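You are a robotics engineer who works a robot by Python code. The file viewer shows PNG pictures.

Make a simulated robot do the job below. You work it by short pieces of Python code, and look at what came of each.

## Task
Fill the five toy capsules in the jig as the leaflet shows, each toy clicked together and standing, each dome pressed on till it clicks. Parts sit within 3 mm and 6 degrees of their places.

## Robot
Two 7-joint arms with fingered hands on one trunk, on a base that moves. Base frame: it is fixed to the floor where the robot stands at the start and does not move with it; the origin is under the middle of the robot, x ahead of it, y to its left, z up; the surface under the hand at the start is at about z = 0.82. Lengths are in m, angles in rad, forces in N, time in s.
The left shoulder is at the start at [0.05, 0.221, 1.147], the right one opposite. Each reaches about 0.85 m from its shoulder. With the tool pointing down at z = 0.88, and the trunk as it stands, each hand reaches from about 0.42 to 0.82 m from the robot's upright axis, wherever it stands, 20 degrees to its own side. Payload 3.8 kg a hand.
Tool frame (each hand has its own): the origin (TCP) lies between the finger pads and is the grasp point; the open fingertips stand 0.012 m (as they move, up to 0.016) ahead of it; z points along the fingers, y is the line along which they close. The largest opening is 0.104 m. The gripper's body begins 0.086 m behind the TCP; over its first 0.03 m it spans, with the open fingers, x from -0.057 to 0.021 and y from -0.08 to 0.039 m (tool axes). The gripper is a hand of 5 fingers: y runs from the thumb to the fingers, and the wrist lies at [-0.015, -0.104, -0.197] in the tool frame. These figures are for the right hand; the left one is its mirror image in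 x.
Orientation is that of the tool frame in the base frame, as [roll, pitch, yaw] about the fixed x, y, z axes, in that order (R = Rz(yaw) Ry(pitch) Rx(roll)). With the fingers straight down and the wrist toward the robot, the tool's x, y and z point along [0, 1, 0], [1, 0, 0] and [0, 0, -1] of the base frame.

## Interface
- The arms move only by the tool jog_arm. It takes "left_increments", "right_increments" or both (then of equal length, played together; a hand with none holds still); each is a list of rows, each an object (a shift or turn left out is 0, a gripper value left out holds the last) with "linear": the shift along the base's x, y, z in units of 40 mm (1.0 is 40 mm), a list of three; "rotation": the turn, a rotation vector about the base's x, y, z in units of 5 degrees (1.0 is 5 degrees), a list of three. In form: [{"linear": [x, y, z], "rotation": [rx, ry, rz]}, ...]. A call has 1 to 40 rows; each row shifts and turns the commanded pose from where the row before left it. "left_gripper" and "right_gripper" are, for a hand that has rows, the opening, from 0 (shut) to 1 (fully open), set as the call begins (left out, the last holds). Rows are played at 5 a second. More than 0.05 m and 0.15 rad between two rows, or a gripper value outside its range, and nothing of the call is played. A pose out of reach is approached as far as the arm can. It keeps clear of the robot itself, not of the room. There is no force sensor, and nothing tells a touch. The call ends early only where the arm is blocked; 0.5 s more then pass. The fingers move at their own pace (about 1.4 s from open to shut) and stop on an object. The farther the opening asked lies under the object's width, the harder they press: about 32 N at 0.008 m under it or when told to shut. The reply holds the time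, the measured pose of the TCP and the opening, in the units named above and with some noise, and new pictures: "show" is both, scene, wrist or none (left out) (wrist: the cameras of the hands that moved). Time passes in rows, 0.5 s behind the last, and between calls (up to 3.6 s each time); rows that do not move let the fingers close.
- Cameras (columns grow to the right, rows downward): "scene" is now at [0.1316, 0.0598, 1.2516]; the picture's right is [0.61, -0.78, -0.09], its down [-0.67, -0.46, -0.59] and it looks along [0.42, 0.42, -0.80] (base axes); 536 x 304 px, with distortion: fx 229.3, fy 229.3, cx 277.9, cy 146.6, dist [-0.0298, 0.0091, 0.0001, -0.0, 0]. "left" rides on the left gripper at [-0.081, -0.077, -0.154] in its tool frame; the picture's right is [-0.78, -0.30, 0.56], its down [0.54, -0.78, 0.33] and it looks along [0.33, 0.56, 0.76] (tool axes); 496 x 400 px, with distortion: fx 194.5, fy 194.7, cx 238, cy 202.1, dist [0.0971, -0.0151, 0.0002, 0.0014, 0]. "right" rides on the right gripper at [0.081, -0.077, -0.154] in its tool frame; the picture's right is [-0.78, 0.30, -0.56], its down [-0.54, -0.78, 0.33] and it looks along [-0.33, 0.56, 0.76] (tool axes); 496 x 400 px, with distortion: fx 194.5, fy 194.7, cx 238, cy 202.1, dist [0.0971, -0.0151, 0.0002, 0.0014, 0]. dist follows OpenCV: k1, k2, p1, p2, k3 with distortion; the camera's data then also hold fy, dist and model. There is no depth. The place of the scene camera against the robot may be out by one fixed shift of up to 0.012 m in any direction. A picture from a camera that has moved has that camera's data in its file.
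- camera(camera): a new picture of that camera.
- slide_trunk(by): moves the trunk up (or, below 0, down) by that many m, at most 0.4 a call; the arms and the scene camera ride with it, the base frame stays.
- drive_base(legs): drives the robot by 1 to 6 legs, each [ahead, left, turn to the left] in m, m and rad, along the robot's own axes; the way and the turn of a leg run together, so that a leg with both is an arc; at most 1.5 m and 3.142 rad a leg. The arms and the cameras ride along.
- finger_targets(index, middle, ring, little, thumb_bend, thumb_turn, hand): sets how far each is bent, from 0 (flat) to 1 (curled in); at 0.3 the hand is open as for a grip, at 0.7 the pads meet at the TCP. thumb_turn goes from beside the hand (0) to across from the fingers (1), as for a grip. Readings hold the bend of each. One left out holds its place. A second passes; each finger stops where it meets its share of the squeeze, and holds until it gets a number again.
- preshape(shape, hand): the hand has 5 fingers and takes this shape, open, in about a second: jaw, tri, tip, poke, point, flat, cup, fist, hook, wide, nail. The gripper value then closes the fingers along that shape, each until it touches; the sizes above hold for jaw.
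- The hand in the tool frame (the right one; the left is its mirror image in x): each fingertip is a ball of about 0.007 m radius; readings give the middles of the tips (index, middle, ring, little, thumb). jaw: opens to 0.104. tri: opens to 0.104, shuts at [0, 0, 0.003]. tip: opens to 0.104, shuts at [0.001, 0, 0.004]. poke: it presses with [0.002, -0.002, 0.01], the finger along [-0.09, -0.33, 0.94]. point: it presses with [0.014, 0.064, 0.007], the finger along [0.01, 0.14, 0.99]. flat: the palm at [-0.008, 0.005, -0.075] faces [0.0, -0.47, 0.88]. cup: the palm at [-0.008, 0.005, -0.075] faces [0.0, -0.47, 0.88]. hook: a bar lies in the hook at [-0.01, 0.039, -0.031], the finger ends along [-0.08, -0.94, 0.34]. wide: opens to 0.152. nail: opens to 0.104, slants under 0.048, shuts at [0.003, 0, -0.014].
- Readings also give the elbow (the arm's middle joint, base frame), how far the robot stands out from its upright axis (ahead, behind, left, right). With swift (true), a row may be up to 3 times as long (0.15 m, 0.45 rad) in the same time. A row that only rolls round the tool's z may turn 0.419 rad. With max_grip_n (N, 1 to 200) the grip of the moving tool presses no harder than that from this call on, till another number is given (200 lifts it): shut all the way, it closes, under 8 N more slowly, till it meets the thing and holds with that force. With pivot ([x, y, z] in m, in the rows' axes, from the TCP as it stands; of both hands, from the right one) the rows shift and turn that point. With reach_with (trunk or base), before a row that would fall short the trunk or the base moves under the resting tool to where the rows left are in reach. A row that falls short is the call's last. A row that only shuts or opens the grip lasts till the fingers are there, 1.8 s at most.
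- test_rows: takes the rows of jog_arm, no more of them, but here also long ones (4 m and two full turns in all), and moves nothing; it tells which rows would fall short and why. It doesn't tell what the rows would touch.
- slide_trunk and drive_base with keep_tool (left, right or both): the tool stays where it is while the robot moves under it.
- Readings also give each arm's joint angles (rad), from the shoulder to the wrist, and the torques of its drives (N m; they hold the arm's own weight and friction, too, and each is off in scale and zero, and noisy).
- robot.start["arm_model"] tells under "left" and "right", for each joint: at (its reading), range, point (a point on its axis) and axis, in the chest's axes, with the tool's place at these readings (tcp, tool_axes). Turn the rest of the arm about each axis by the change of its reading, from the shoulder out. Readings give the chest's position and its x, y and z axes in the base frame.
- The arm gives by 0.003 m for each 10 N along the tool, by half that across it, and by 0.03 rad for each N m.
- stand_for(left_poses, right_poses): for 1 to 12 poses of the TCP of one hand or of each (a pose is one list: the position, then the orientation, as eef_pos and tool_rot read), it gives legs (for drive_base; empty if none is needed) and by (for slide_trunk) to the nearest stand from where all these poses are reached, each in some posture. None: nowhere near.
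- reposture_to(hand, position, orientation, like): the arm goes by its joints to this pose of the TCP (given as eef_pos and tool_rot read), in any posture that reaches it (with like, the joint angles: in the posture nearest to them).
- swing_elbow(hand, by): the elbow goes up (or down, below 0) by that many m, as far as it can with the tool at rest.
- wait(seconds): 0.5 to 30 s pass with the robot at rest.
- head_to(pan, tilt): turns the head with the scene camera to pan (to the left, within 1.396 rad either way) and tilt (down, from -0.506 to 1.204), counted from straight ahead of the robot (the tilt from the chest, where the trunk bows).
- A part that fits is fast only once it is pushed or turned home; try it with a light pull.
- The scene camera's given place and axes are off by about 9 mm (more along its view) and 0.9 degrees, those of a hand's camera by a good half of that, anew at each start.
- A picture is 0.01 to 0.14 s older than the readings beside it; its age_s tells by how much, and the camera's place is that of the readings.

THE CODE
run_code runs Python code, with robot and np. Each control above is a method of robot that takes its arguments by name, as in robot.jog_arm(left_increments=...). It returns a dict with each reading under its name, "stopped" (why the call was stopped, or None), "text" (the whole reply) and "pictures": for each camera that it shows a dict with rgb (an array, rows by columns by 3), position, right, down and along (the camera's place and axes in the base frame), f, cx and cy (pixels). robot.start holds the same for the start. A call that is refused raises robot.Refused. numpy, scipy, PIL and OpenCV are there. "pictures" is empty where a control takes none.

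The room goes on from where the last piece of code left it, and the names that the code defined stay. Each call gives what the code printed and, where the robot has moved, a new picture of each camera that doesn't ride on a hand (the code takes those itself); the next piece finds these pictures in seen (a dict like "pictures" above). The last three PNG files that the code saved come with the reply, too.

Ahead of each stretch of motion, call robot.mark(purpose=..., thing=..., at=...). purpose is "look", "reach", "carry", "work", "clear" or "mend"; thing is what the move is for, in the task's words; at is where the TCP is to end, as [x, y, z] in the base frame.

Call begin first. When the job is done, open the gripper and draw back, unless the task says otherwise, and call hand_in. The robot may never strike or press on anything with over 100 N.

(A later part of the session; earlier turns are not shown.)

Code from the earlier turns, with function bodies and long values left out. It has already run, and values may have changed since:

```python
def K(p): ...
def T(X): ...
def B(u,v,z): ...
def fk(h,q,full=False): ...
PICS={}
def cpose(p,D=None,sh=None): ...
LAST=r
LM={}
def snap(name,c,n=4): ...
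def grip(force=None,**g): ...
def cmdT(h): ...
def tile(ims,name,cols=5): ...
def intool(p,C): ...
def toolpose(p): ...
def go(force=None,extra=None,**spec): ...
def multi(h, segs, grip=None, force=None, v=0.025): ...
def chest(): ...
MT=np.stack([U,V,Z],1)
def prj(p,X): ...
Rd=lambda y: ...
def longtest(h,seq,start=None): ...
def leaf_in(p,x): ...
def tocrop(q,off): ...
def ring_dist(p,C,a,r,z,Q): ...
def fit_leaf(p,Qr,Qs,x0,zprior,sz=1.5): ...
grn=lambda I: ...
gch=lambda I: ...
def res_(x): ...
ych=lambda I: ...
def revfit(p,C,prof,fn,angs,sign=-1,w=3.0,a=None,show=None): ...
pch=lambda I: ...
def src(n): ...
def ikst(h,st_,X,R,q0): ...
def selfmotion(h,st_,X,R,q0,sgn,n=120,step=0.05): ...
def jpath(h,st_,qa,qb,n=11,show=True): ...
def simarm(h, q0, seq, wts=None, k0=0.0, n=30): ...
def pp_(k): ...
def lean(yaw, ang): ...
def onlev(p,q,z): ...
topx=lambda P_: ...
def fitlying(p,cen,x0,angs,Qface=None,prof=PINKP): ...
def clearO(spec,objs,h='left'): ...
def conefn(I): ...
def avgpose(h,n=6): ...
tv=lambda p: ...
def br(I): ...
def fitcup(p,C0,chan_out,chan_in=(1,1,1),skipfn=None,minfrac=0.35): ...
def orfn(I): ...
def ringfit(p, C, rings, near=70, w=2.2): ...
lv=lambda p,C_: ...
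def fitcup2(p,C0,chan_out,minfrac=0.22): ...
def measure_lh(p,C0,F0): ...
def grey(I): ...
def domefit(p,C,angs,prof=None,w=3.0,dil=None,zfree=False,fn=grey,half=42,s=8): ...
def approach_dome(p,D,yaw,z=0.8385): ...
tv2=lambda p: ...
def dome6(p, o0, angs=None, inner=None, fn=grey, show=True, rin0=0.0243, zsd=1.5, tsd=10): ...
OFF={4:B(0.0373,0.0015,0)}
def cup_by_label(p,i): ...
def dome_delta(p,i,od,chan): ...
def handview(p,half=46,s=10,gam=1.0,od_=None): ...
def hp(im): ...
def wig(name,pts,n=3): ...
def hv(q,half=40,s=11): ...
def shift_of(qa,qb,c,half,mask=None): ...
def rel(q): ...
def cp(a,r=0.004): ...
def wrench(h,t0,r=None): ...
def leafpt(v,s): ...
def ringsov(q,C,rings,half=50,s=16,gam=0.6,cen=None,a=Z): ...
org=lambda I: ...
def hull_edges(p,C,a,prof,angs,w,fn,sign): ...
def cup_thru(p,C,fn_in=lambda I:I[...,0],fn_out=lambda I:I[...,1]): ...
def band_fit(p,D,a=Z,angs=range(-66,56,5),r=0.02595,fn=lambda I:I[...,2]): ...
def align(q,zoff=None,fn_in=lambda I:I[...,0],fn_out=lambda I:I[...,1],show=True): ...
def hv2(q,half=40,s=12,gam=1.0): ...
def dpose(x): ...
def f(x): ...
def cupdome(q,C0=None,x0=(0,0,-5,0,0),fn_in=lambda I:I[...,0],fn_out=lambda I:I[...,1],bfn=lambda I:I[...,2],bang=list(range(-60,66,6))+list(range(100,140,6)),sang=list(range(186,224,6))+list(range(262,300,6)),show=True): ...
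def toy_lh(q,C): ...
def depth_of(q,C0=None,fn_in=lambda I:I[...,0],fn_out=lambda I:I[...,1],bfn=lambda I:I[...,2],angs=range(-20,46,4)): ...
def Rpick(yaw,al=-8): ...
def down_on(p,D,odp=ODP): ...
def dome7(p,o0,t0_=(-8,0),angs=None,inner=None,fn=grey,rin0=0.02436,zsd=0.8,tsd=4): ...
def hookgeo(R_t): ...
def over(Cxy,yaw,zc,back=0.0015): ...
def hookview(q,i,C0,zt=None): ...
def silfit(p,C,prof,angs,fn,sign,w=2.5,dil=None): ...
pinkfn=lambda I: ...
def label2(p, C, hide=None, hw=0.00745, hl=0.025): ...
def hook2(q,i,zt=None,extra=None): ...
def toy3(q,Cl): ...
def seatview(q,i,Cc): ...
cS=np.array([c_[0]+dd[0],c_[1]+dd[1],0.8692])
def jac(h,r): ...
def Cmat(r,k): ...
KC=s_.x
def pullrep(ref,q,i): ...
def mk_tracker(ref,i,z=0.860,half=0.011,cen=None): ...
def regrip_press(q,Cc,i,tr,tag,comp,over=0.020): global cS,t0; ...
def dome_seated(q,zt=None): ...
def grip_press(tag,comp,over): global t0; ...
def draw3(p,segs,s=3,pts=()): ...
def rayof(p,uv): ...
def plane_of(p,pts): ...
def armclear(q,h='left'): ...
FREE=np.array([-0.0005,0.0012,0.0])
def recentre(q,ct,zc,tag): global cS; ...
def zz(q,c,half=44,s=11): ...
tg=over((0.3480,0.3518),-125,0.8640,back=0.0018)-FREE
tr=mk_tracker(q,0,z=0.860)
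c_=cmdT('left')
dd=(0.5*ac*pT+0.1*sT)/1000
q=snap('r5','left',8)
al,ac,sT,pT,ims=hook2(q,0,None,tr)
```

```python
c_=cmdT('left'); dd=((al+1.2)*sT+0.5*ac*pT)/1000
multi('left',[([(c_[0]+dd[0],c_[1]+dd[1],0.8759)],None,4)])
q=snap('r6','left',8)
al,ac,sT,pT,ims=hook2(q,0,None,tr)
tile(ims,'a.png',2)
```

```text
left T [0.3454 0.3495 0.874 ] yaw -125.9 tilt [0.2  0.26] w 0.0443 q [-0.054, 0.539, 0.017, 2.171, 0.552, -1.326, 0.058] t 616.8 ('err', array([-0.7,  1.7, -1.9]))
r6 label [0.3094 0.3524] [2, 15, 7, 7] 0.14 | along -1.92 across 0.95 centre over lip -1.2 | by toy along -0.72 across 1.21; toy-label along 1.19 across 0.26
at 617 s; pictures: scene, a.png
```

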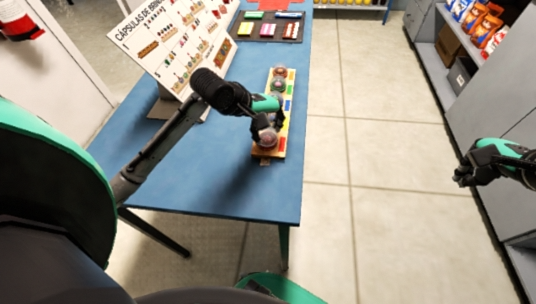

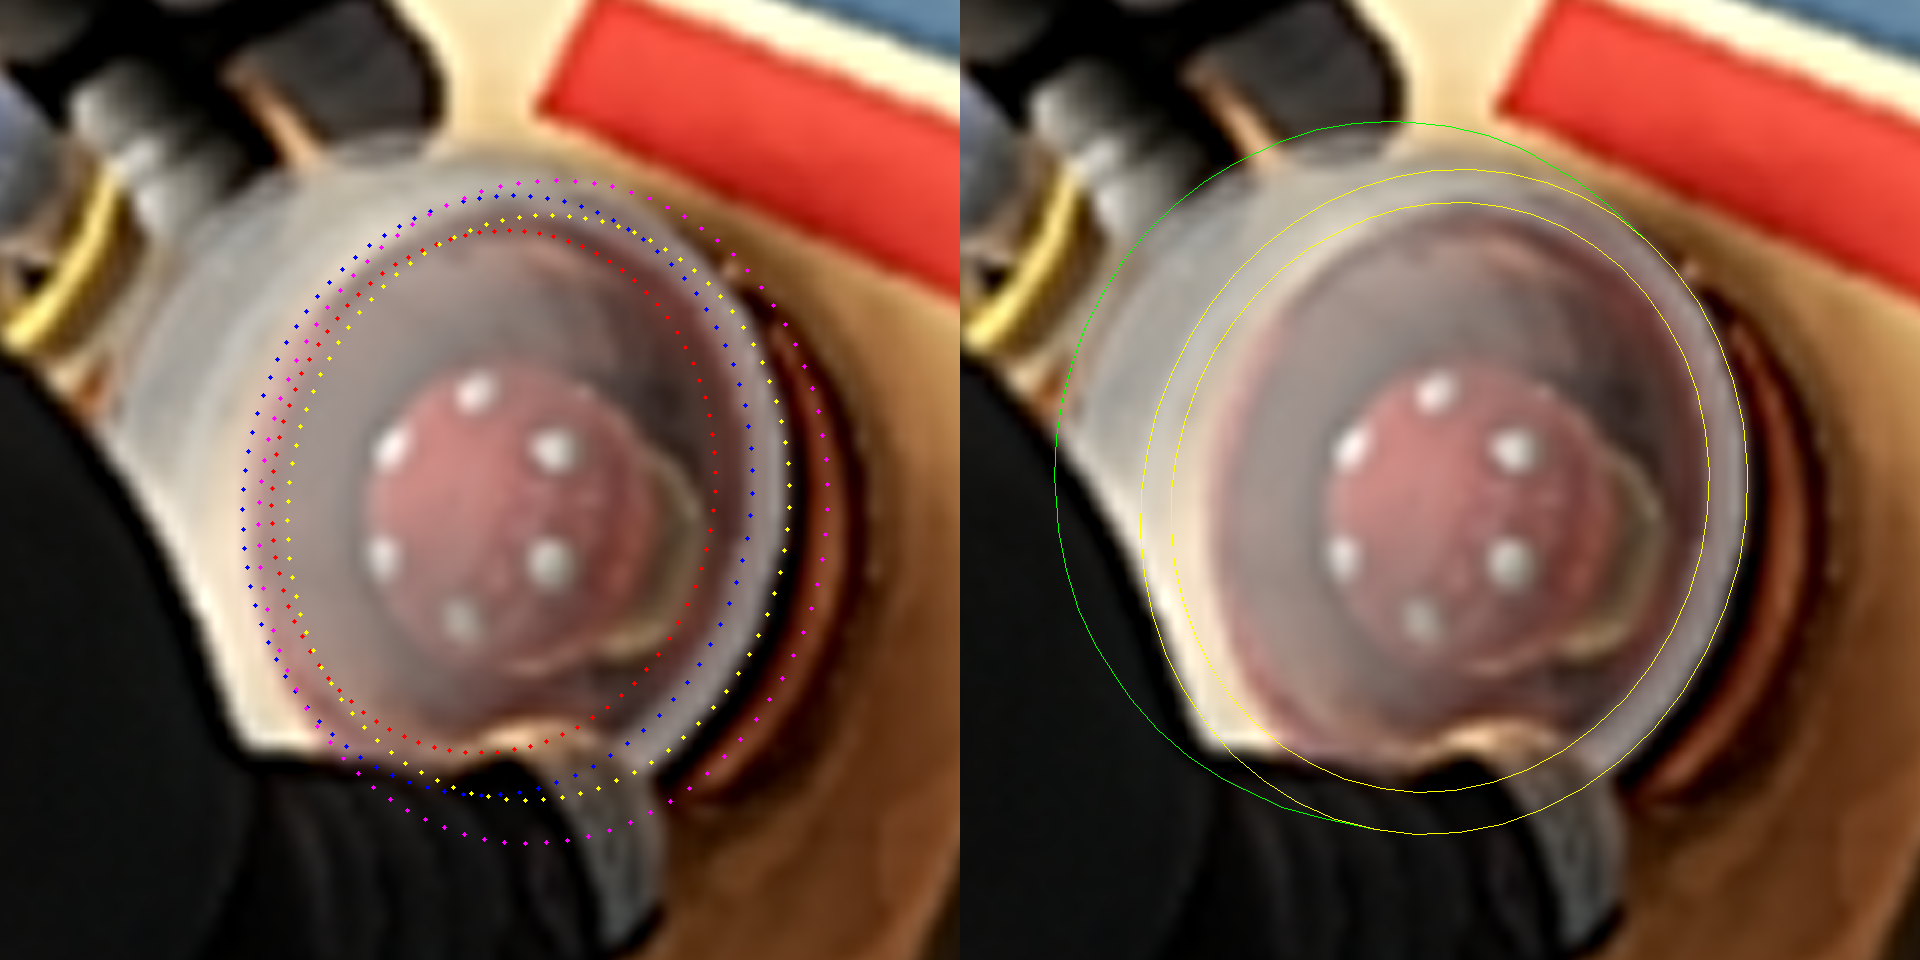

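```python
grip(force=4,left=0.57)
q=snap('r7','left',8)
t_,R_t=toolpose(q)
Cl=label2(q,LM['l0'])[0]+OFF[0]; Cl[2]=0.857; Cc=tr(q,Cl)
ims=seatview(q,0,Cc); tile(ims,'a.png',2)
for zt in (0.8745,0.8755):
    D,rms=dome_seated(q,zt); ct=intool(q,D)*1000; print(zt,'dome in tool',ct.round(2),round(rms,2))
```

```text
left T [0.3452 0.3494 0.8737] yaw -125.9 tilt [0.21 0.25] w 0.0597 q [-0.054, 0.539, 0.016, 2.171, 0.55, -1.326, 0.058] t 618.4 ('err', array([-0.8,  1.7, -2.2]))
   tips [[-0.009, 0.0362, 0.0035], [0.0085, 0.0364, 0.0037], [-0.0013, -0.0376, 0.0028]]
cup [0.348  0.3514 0.857 ] in tool [ 1.08 -3.16 16.71]
0.8745 dome in tool [ 1.51 -3.09 23.01] 0.19
0.8755 dome in tool [ 1.81 -2.76 24.01] 0.2
at 618 s; pictures: scene, a.png
```

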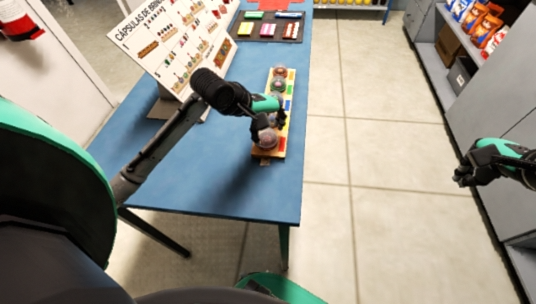

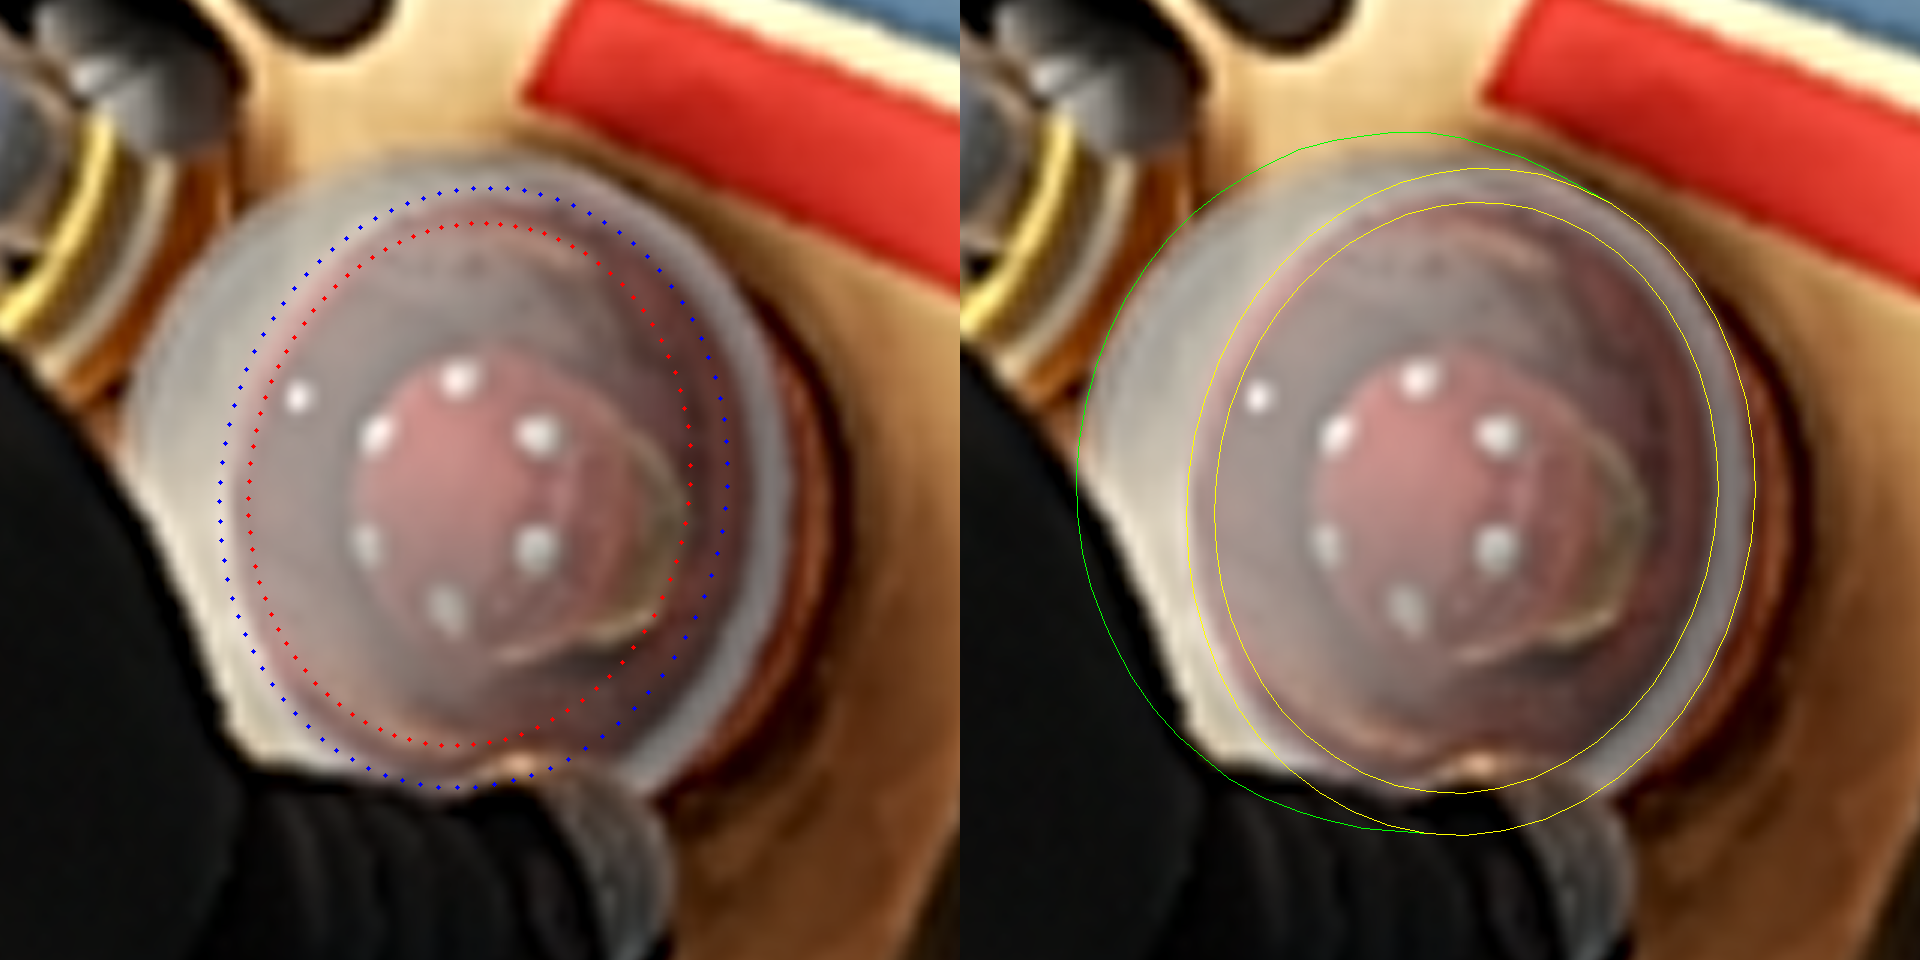

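```python
robot.mark(purpose='work',thing='dome of the red capsule: press till it clicks',at=[float(x) for x in B(0.348,0.351,0.868)])
ct=np.array([1.5,-3.05,23.0])
q,ok=recentre(q,ct,0.8702,'r8'); print(ok,cS)
t_,R_t=toolpose(q); c=prj(q,(t_+R_t@np.array([0,-0.001,0.016]))[None])[0]
tile([zz(PICS['y5a'],c),zz(q,c)],'a.png',2)
```

```text
left T [0.3475 0.3507 0.8697] yaw -125.9 tilt [0.11 0.2 ] w 0.0597 q [-0.068, 0.538, 0.019, 2.166, 0.548, -1.307, 0.051] t 619.5 ('err', array([-0.7,  2.6, -0.5]))
dome in tool [ 0.54 -1.36 17.3 ] 0.16
True [0.3483 0.3481 0.8702]
at 620 s; pictures: scene, a.png
```

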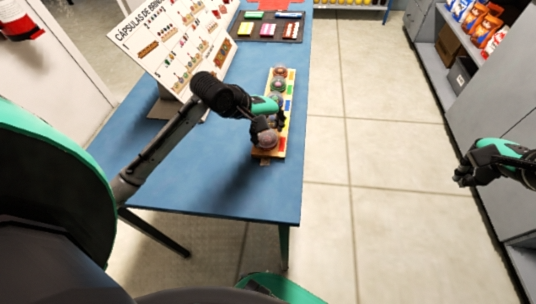

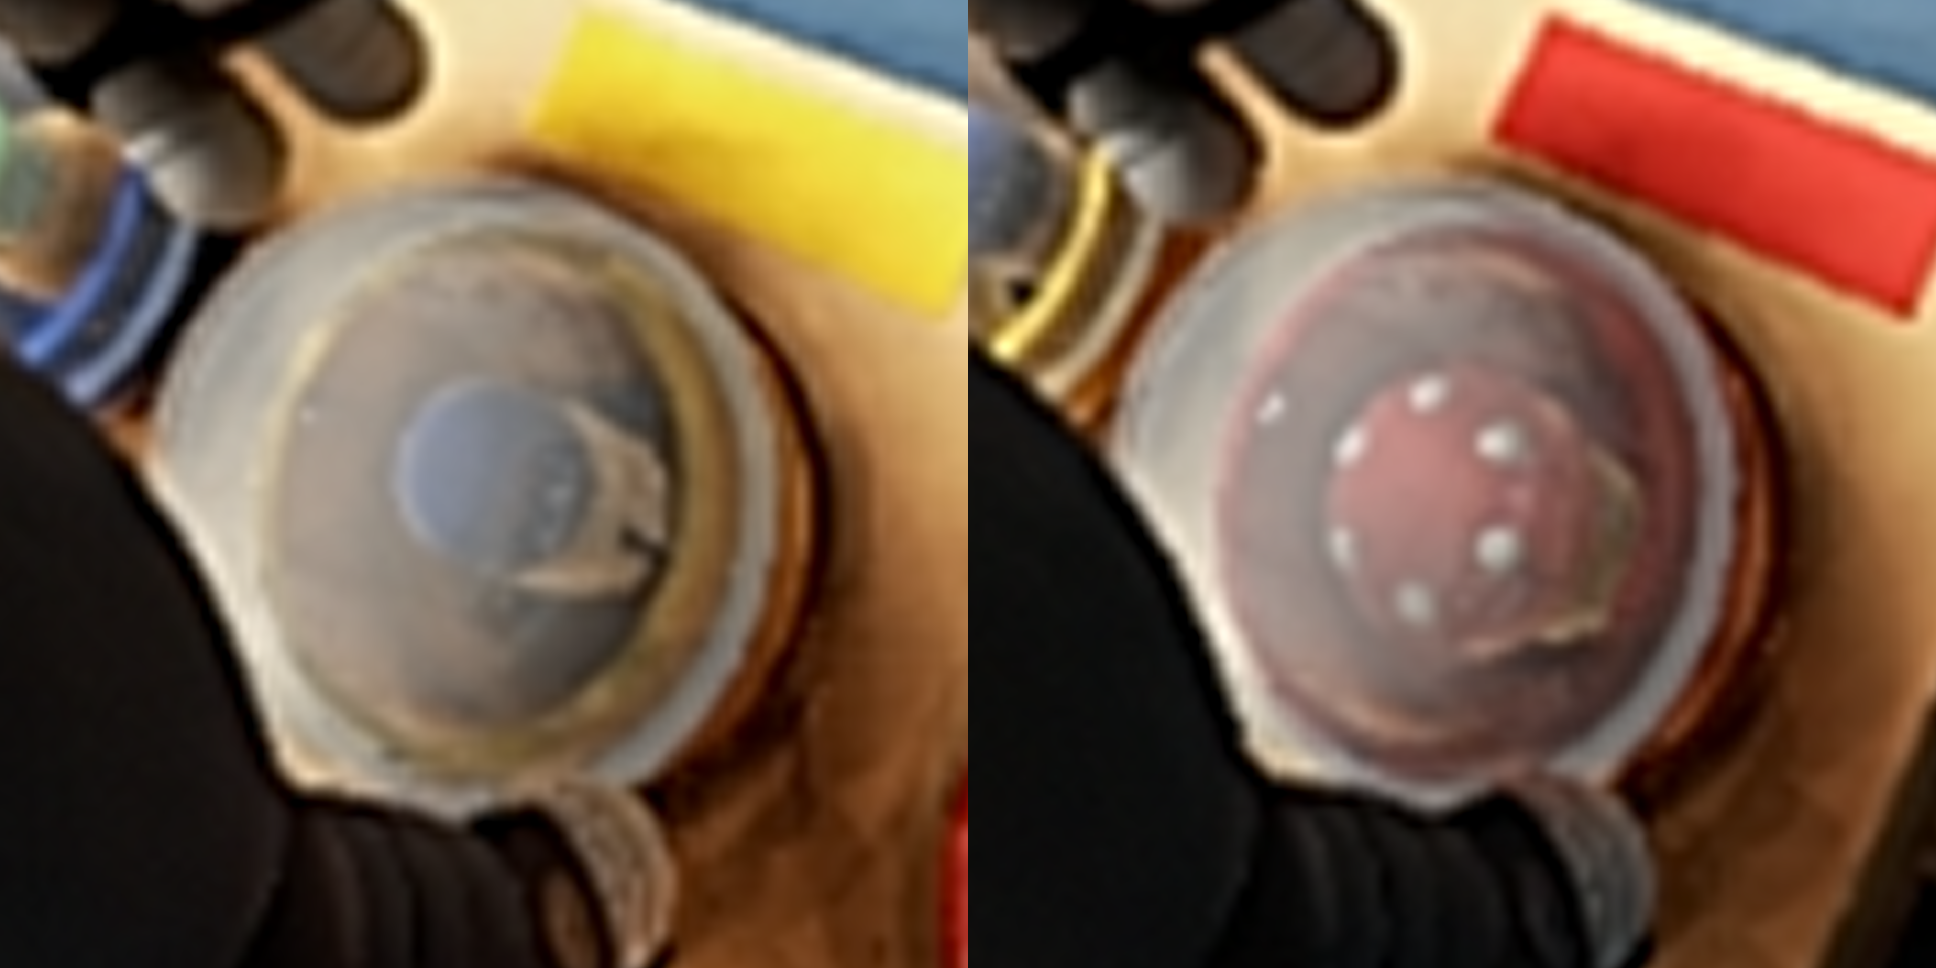

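```python
print(KC, np.array(K).shape if not np.isscalar(K) else K)
def Jac(qj):
    c,Rc=chest(); p,Rt,pts_,ax=fk('left',np.array(qj),True); p=p+Rt@np.array([0,0,0.01])
    return np.array([np.cross(ax[i],p-pts_[i]) for i in range(7)])@Rc.T@MT
for nm,qj in (('h1',[0.175,0.613,-0.079,1.897,0.641,-1.246,0.021]),('h0',LAST['left_joint angles'])):
    J=Jac(qj)
    for C_ in (np.array(KC).ravel(),):
        try:
            d=J.T@(C_*(J@np.array([0,0,1.]))); print(nm,d,d/d[2])
            d=J.T@((J@np.array([0,0,1.]))/C_); print(nm,'inv',d,d/d[2])
        except Exception as e: print(e)
for a_,b_ in (('y5b','y5c'),):
    print(T(toolpose(PICS[b_])[0]-toolpose(PICS[a_])[0]))
    La=label2(PICS[a_],LM['l1'])[0]; Lb=label2(PICS[b_],LM['l1'])[0]; print(T(Lb-La))
```

```text
[0.0006 0.0023 0.    ] ()
operands could not be broadcast together with shapes (3,) (7,) 
operands could not be broadcast together with shapes (3,) (7,) 
[ 0.0007  0.0009 -0.0035]
[0.0002 0.0001 0.    ]
at 620 s; pictures: none, as the robot has not moved
```

```python
for C_ in ([1,1,1,1,1,1,1],[1,1,1,1,3,3,3],[1,1,2,2,5,5,5],[1,1,2,2,10,10,10],[1,1,1,1,8,8,8]):
    o=[]
    for nm,qj in (('h1',[0.175,0.613,-0.079,1.897,0.641,-1.246,0.021]),('h0',LAST['left_joint angles'])):
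        J=Jac(qj); d=J.T@(np.array(C_)*(J@np.array([0,0,1.]))); o.append((nm,round(d[2],3),(-d/d[2]).round(2).tolist()))
    print(C_,o)
```

```text
[1, 1, 1, 1, 1, 1, 1] [('h1', np.float64(0.413), [0.16, 0.57, -1.0]), ('h0', np.float64(0.336), [0.21, 0.58, -1.0])]
[1, 1, 1, 1, 3, 3, 3] [('h1', np.float64(0.436), [0.22, 0.61, -1.0]), ('h0', np.float64(0.358), [0.29, 0.63, -1.0])]
[1, 1, 2, 2, 5, 5, 5] [('h1', np.float64(0.64), [0.22, 0.55, -1.0]), ('h0', np.float64(0.547), [0.27, 0.55, -1.0])]
[1, 1, 2, 2, 10, 10, 10] [('h1', np.float64(0.696), [0.31, 0.62, -1.0]), ('h0', np.float64(0.602), [0.37, 0.63, -1.0])]
[1, 1, 1, 1, 8, 8, 8] [('h1', np.float64(0.492), [0.35, 0.7, -1.0]), ('h0', np.float64(0.414), [0.44, 0.73, -1.0])]
at 620 s; pictures: none, as the robot has not moved
```

```python
comp=np.array([0.13,0.10,-1.])
qd,q=grip_press('r9',comp,0.0195)
t_,R_t=toolpose(qd); c=prj(qd,(t_+R_t@np.array([0,-0.001,0.016]))[None])[0]
tile([zz(qd,c),zz(q,c)],'a.png',2)
pullrep(qd,q,0)
print('yellow:'); pullrep(PICS['y5b'],PICS['y5c'],1)
```

```text
left T [0.3475 0.3507 0.8695] yaw -125.9 tilt [0.11 0.2 ] w 0.0478 q [-0.068, 0.538, 0.017, 2.164, 0.548, -1.307, 0.051] t 620.7 ('err', array([-0.8,  2.5, -0.7]))
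   tips [[-0.0083, 0.0289, 0.0036], [0.0085, 0.029, 0.0042], [0.0001, -0.0333, 0.0034]]
left T [0.3483 0.3513 0.8673] yaw -125.9 tilt [-0.21 -0.76] w 0.0433 q [-0.084, 0.52, 0.028, 2.159, 0.536, -1.279, 0.03] t 622.9 ('err', array([-2.5,  1.3, 16.6]))
force [-1.1  1.3 28.2]
r9c toy px [-2.1 -0.8] label px [-1.2  -0.57] TCP rise mm -2.2
yellow:
y5c toy px [-1.07 -1.04] label px [-1.34 -1.2 ] TCP rise mm -3.5
at 623 s; pictures: scene, a.png
```

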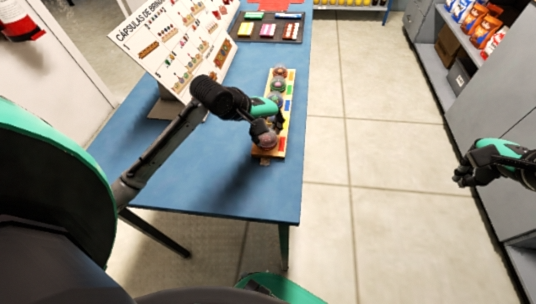

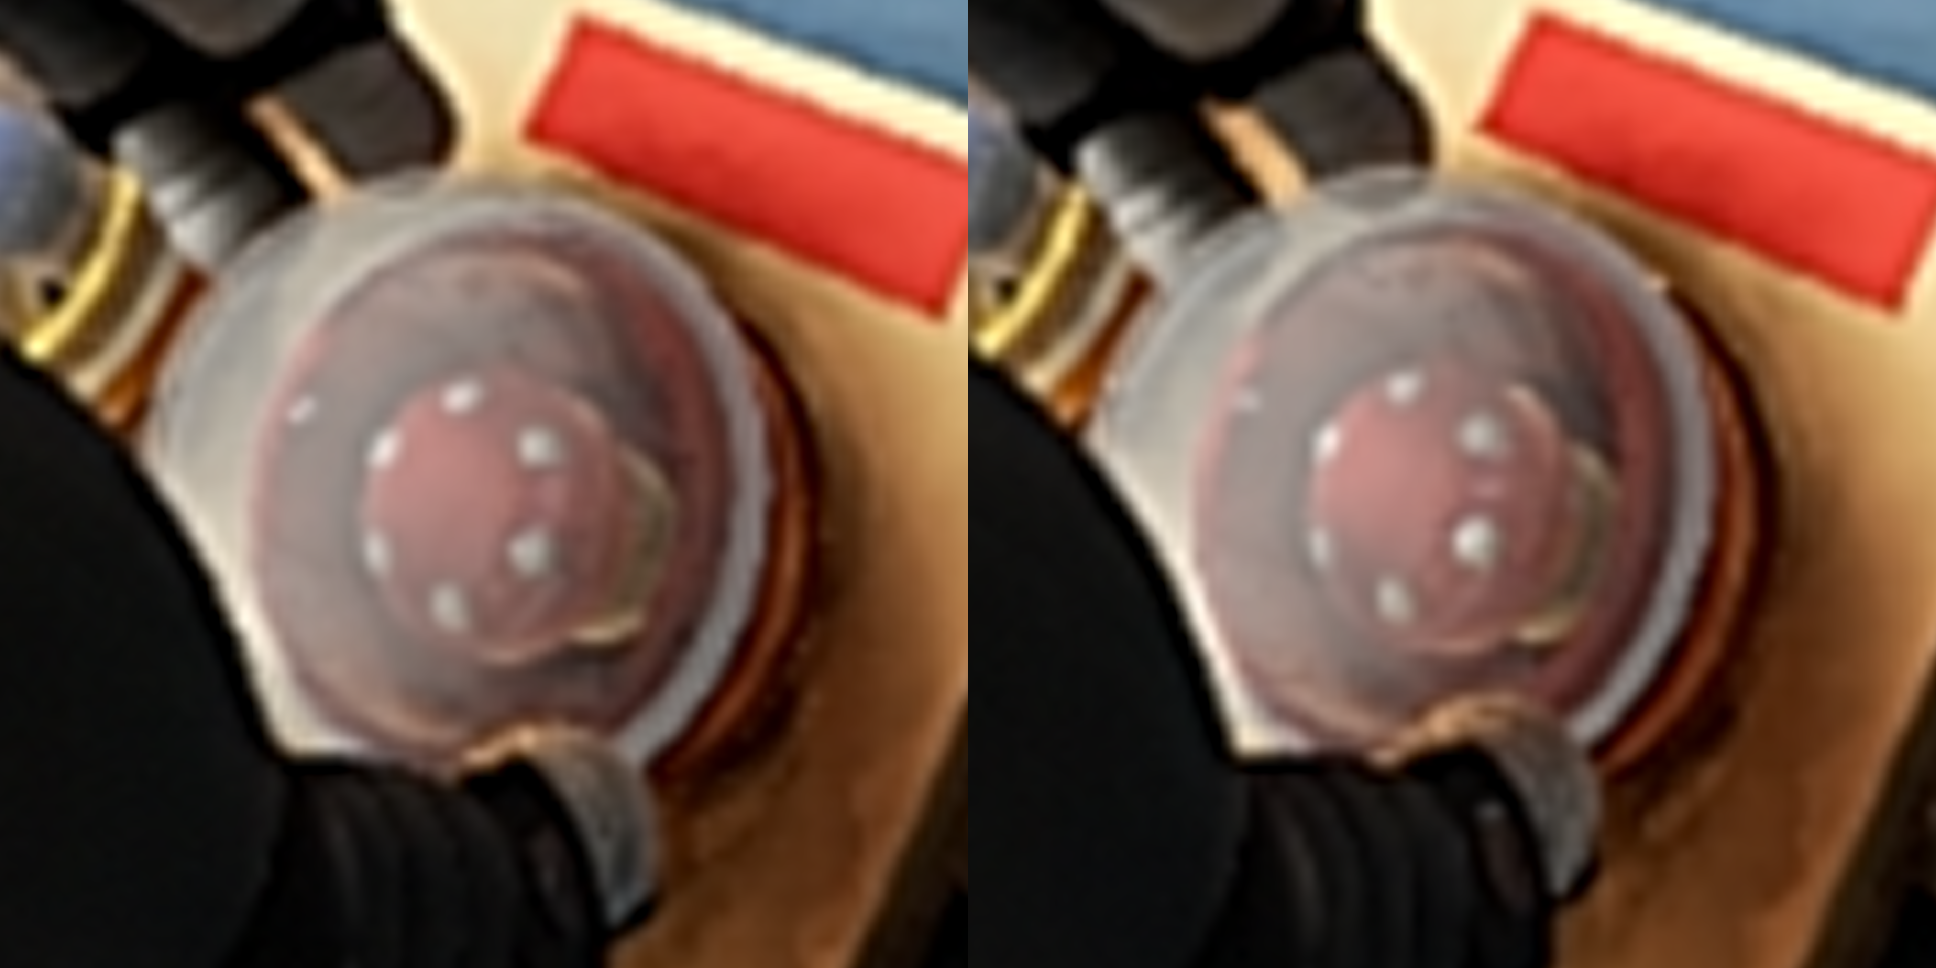

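```python
multi('left',[([tuple(cS+np.array([0,0,0.0002]))],None,6),([tuple(cS+np.array([0,0,0.0060]))],None,4)])
q=snap('r10','left',8)
tile([zz(qd,c),zz(q,c)],'a.png',2)
pullrep(qd,q,0)
```

```text
left T [0.3478 0.3501 0.876 ] yaw -125.7 tilt [-0.04 -0.02] w 0.0419 q [-0.065, 0.529, 0.031, 2.176, 0.548, -1.323, 0.044] t 625.2 ('err', array([-0.4,  2. , -0.2]))
r10 toy px [-1.05 -0.15] label px [2.44 1.02] TCP rise mm 6.6
at 625 s; pictures: scene, a.png
```

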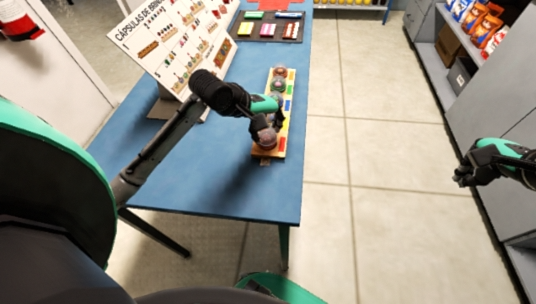

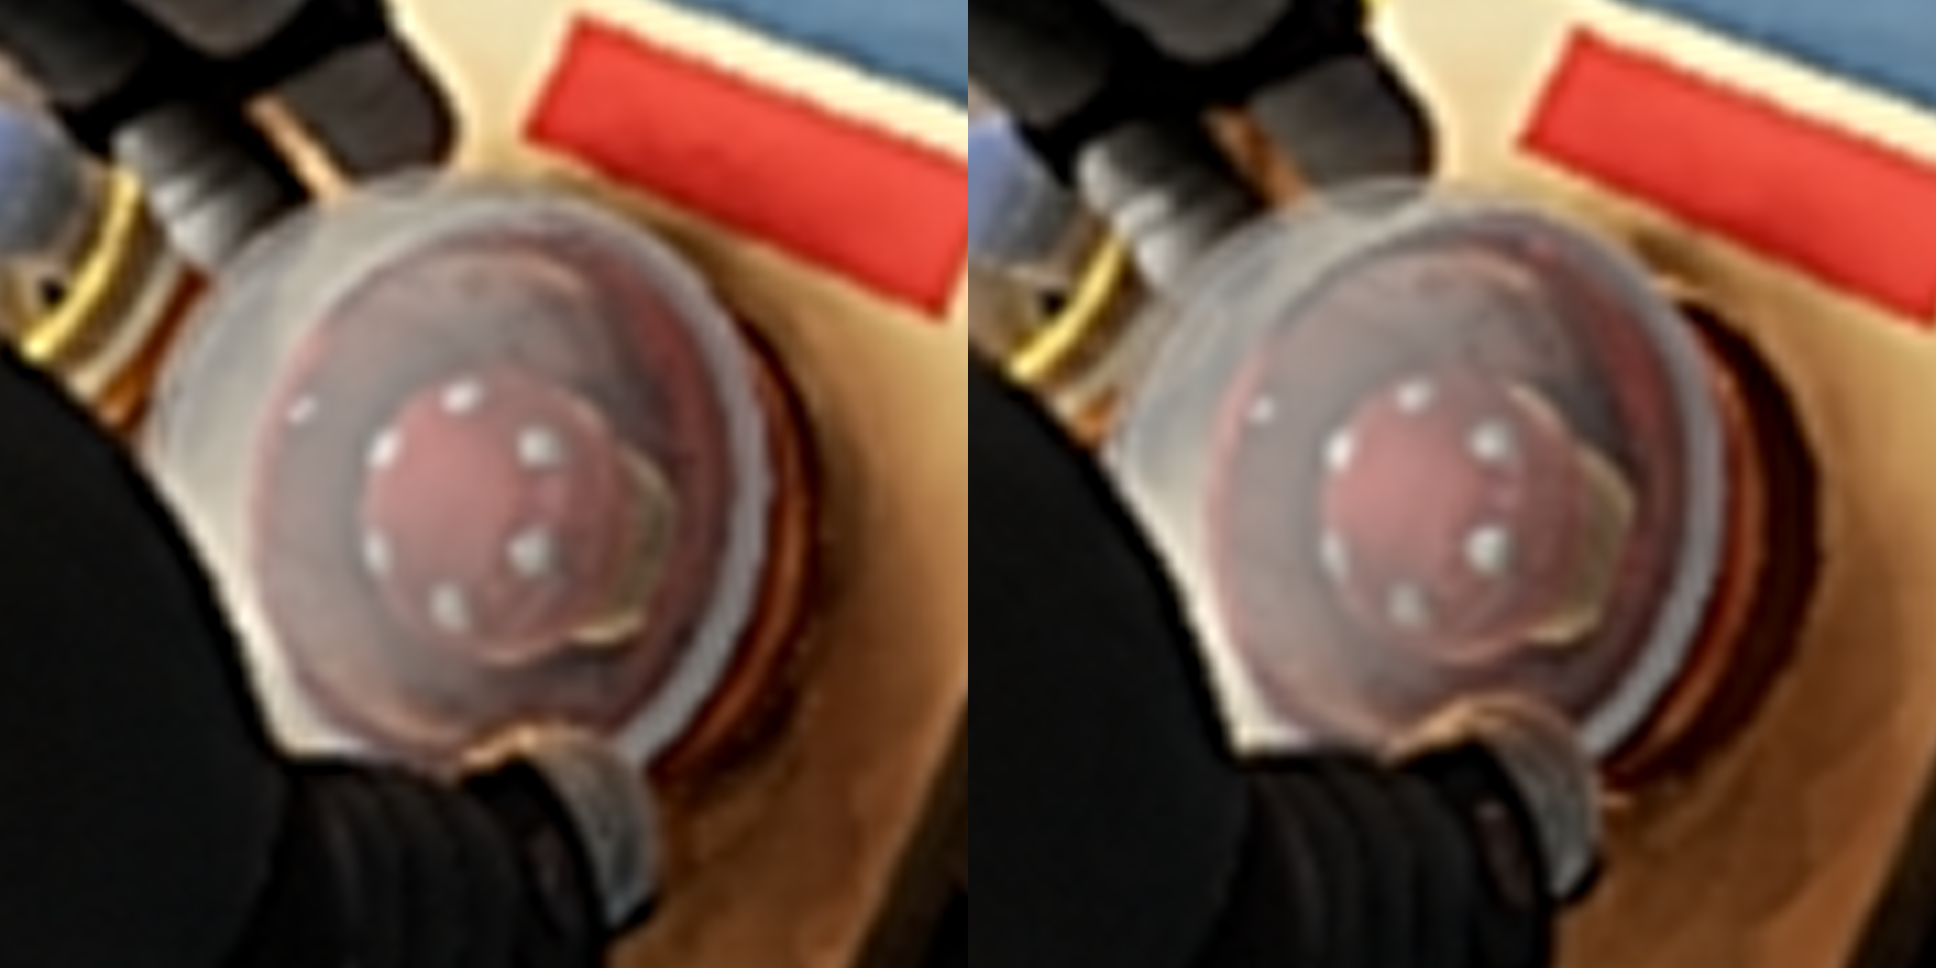

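```python
robot.mark(purpose='clear',thing='red capsule',at=[float(x) for x in B(cS[0],cS[1],0.93)])
multi('left',[([(cS[0]-0.0005,cS[1]+0.0003,0.8697)],None,5)],grip=0,force=4)
grip(force=4,left=0.62)
q=snap('r11','left',8)
tile([zz(PICS['r8a'],c),zz(q,c)],'a.png',2)
pullrep(PICS['r8a'],q,0)
D,rms=dome_seated(q,0.8688); print(T(D),rms)
```

```text
left T [0.3486 0.3503 0.8695] yaw -125.8 tilt [-0.04 -0.04] w 0.0436 q [-0.075, 0.524, 0.026, 2.168, 0.541, -1.306, 0.04] t 626.7 ('err', array([ 0.9,  1.9, -0.2]))
left T [0.3486 0.3503 0.8691] yaw -125.8 tilt [-0.03 -0.01] w 0.0658 q [-0.075, 0.524, 0.026, 2.166, 0.541, -1.306, 0.04] t 628.3 ('err', array([ 0.9,  1.9, -0.6]))
   tips [[-0.0091, 0.0384, 0.0039], [0.0082, 0.0394, 0.0041], [-0.0003, -0.0403, 0.0037]]
r11 toy px [0.63 0.78] label px [-0.3  -0.36] TCP rise mm -0.5
[0.35   0.3505 0.8518] 0.2917606393611874
at 628 s; pictures: scene, a.png
```

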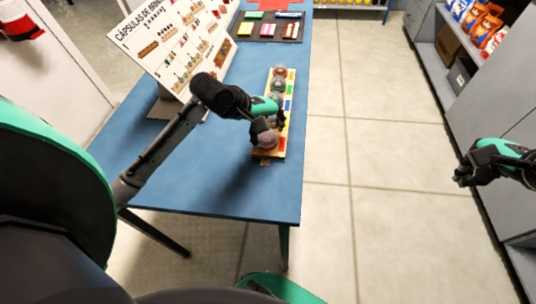

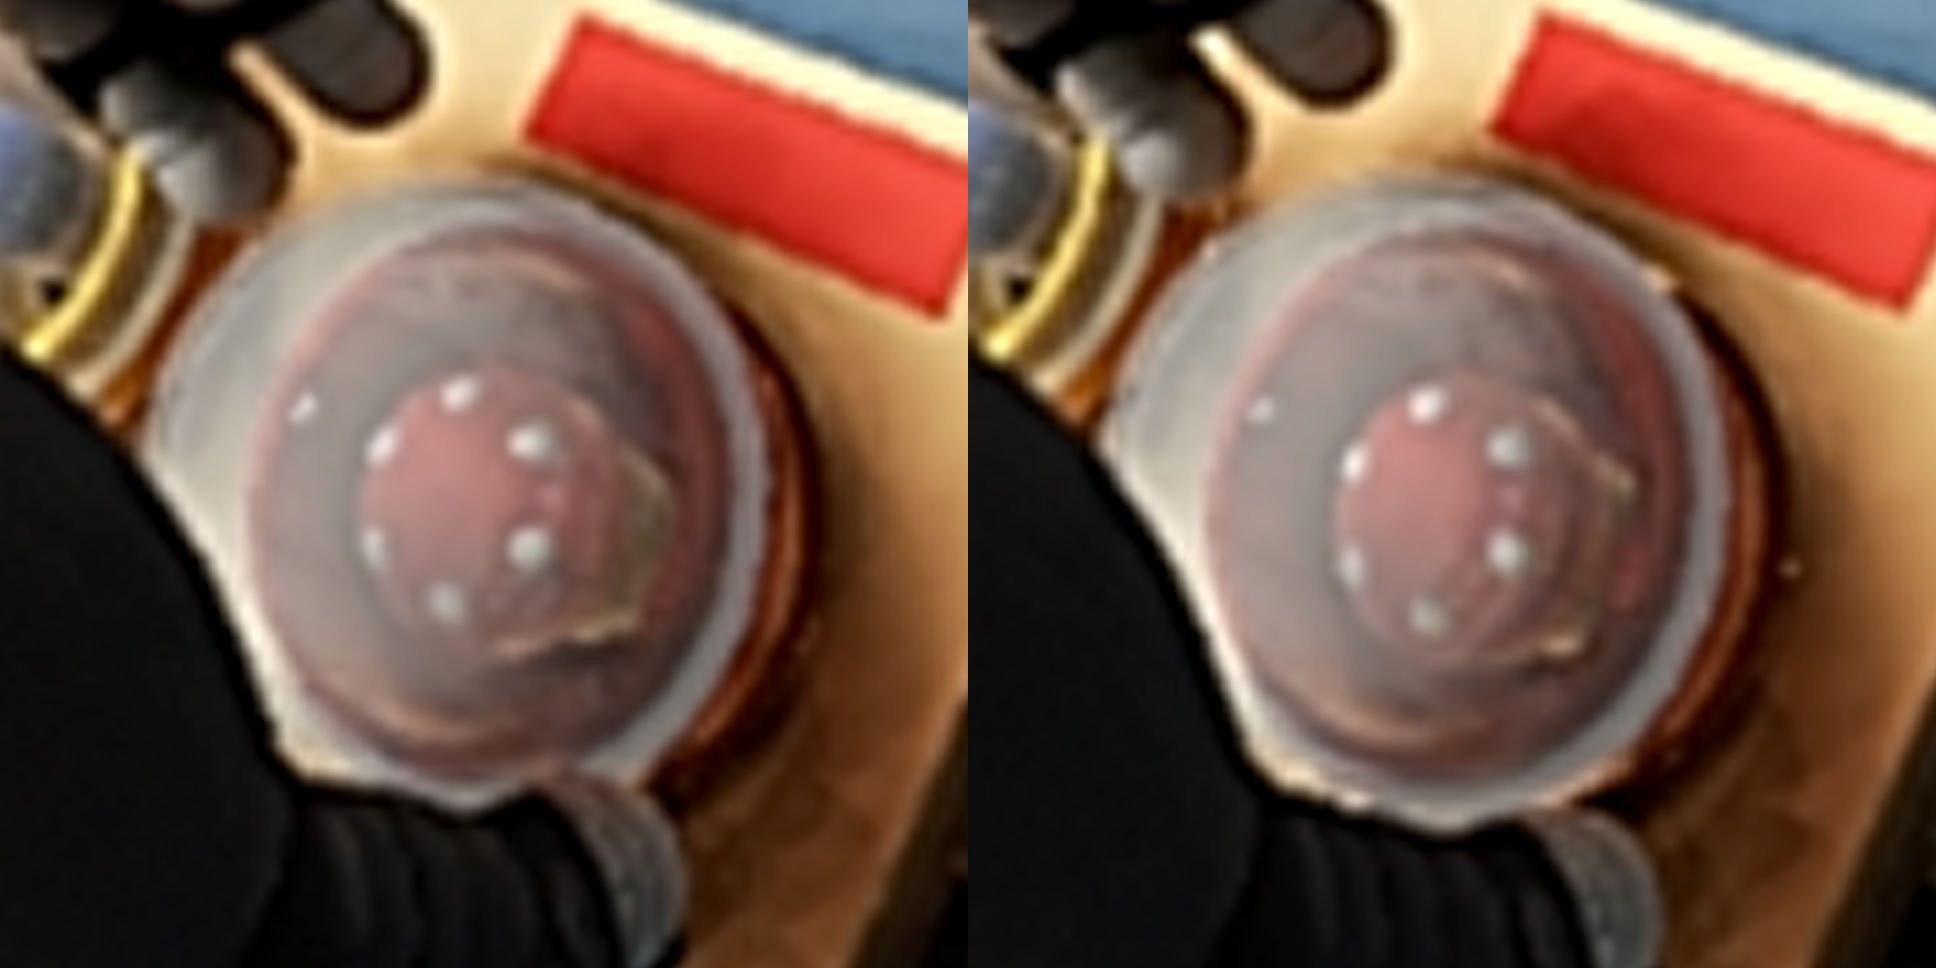

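```python
q2=snap('r12','left',12)
tile([zz(PICS['r8a'],c,36,13),zz(q2,c,36,13)],'a.png',2)
pullrep(q,q2,0); pullrep(PICS['r8a'],q2,0)
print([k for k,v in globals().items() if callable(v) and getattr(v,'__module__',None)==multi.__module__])
```

```text
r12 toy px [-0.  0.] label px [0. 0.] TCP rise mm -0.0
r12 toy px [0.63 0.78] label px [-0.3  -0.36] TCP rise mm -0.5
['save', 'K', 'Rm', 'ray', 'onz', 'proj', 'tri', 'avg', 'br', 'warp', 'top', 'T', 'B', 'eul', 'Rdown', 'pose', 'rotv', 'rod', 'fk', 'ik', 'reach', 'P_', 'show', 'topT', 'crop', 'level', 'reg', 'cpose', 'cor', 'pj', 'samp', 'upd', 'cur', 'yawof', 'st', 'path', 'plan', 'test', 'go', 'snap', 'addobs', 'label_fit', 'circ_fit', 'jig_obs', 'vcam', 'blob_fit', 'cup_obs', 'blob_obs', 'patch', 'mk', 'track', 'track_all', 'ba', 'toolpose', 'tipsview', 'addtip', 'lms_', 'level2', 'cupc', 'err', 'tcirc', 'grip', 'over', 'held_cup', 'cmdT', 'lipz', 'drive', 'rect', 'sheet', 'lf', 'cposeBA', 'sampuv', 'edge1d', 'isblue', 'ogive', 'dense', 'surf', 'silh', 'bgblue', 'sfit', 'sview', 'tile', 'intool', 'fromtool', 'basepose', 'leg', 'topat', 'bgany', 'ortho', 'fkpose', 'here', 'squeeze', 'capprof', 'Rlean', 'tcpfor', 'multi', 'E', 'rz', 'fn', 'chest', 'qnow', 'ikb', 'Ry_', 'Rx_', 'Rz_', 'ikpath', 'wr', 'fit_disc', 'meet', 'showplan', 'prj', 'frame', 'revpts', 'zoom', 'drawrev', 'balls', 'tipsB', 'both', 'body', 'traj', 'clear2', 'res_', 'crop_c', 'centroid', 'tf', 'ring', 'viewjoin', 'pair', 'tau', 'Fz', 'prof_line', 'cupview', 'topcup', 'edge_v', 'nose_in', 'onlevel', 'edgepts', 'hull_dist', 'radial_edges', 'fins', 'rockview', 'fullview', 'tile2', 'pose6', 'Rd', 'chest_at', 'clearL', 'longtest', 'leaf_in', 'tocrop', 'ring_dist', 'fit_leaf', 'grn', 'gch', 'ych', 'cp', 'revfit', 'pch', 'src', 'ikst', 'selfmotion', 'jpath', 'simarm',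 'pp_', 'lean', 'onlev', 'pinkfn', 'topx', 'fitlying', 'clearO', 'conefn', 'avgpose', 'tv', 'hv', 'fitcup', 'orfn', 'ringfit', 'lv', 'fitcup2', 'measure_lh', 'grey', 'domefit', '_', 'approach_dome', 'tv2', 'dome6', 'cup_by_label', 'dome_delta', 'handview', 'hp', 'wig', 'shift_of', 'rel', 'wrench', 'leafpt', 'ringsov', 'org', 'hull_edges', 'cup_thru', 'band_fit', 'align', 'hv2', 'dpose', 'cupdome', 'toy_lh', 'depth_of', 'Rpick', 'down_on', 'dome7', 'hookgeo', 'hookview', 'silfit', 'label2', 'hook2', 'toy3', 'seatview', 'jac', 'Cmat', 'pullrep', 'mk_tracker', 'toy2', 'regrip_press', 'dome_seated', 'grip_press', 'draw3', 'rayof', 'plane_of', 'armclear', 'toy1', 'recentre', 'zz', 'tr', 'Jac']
at 628 s; pictures: a.png
```

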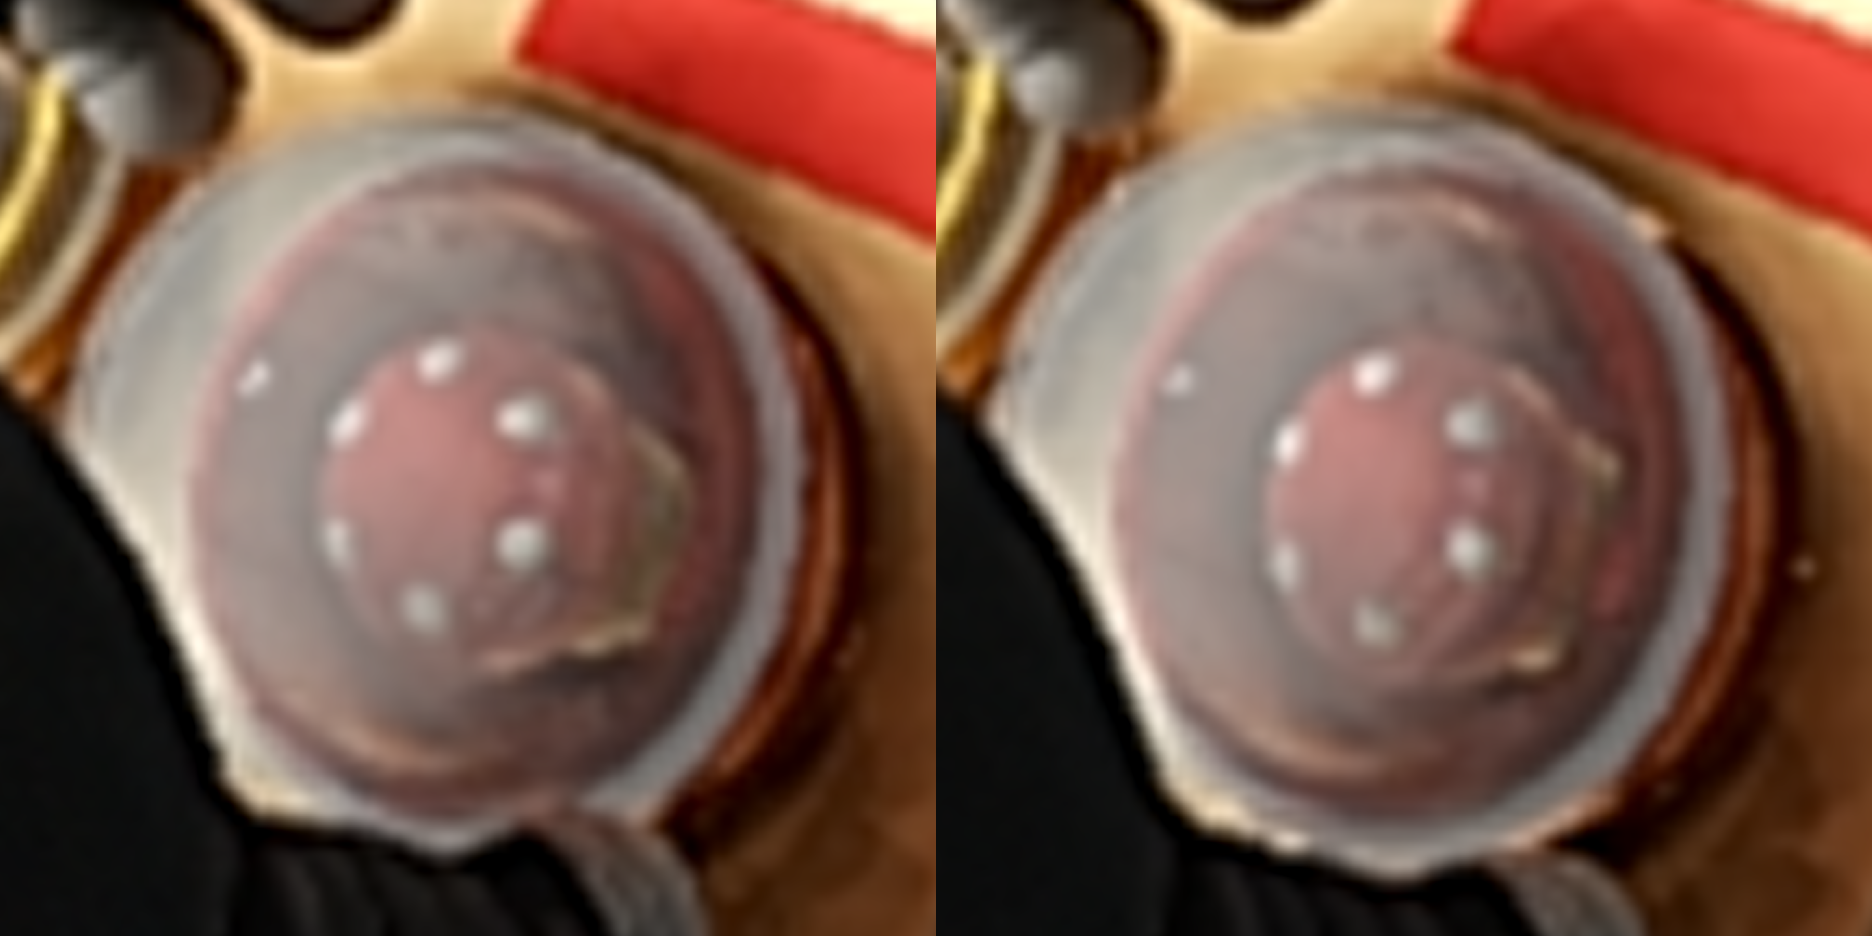

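```python
ims=[]
for nm in ['y1','y3','y7','r2']:
    p_=PICS[nm]; cc=prj(p_,B(0.348,0.352,0.857)[None])[0]; print(nm,cc,T(cpose(p_)[0]) if 0 else '')
    ims.append(zz(p_,cc,40,10))
tile(ims,'a.png',2)
```

```text
y1 [323.6621 287.4735] 
y3 [325.5608 287.706 ] 
y7 [326.4992 286.9791] 
r2 [207.9681 226.6563]
at 628 s; pictures: a.png
```

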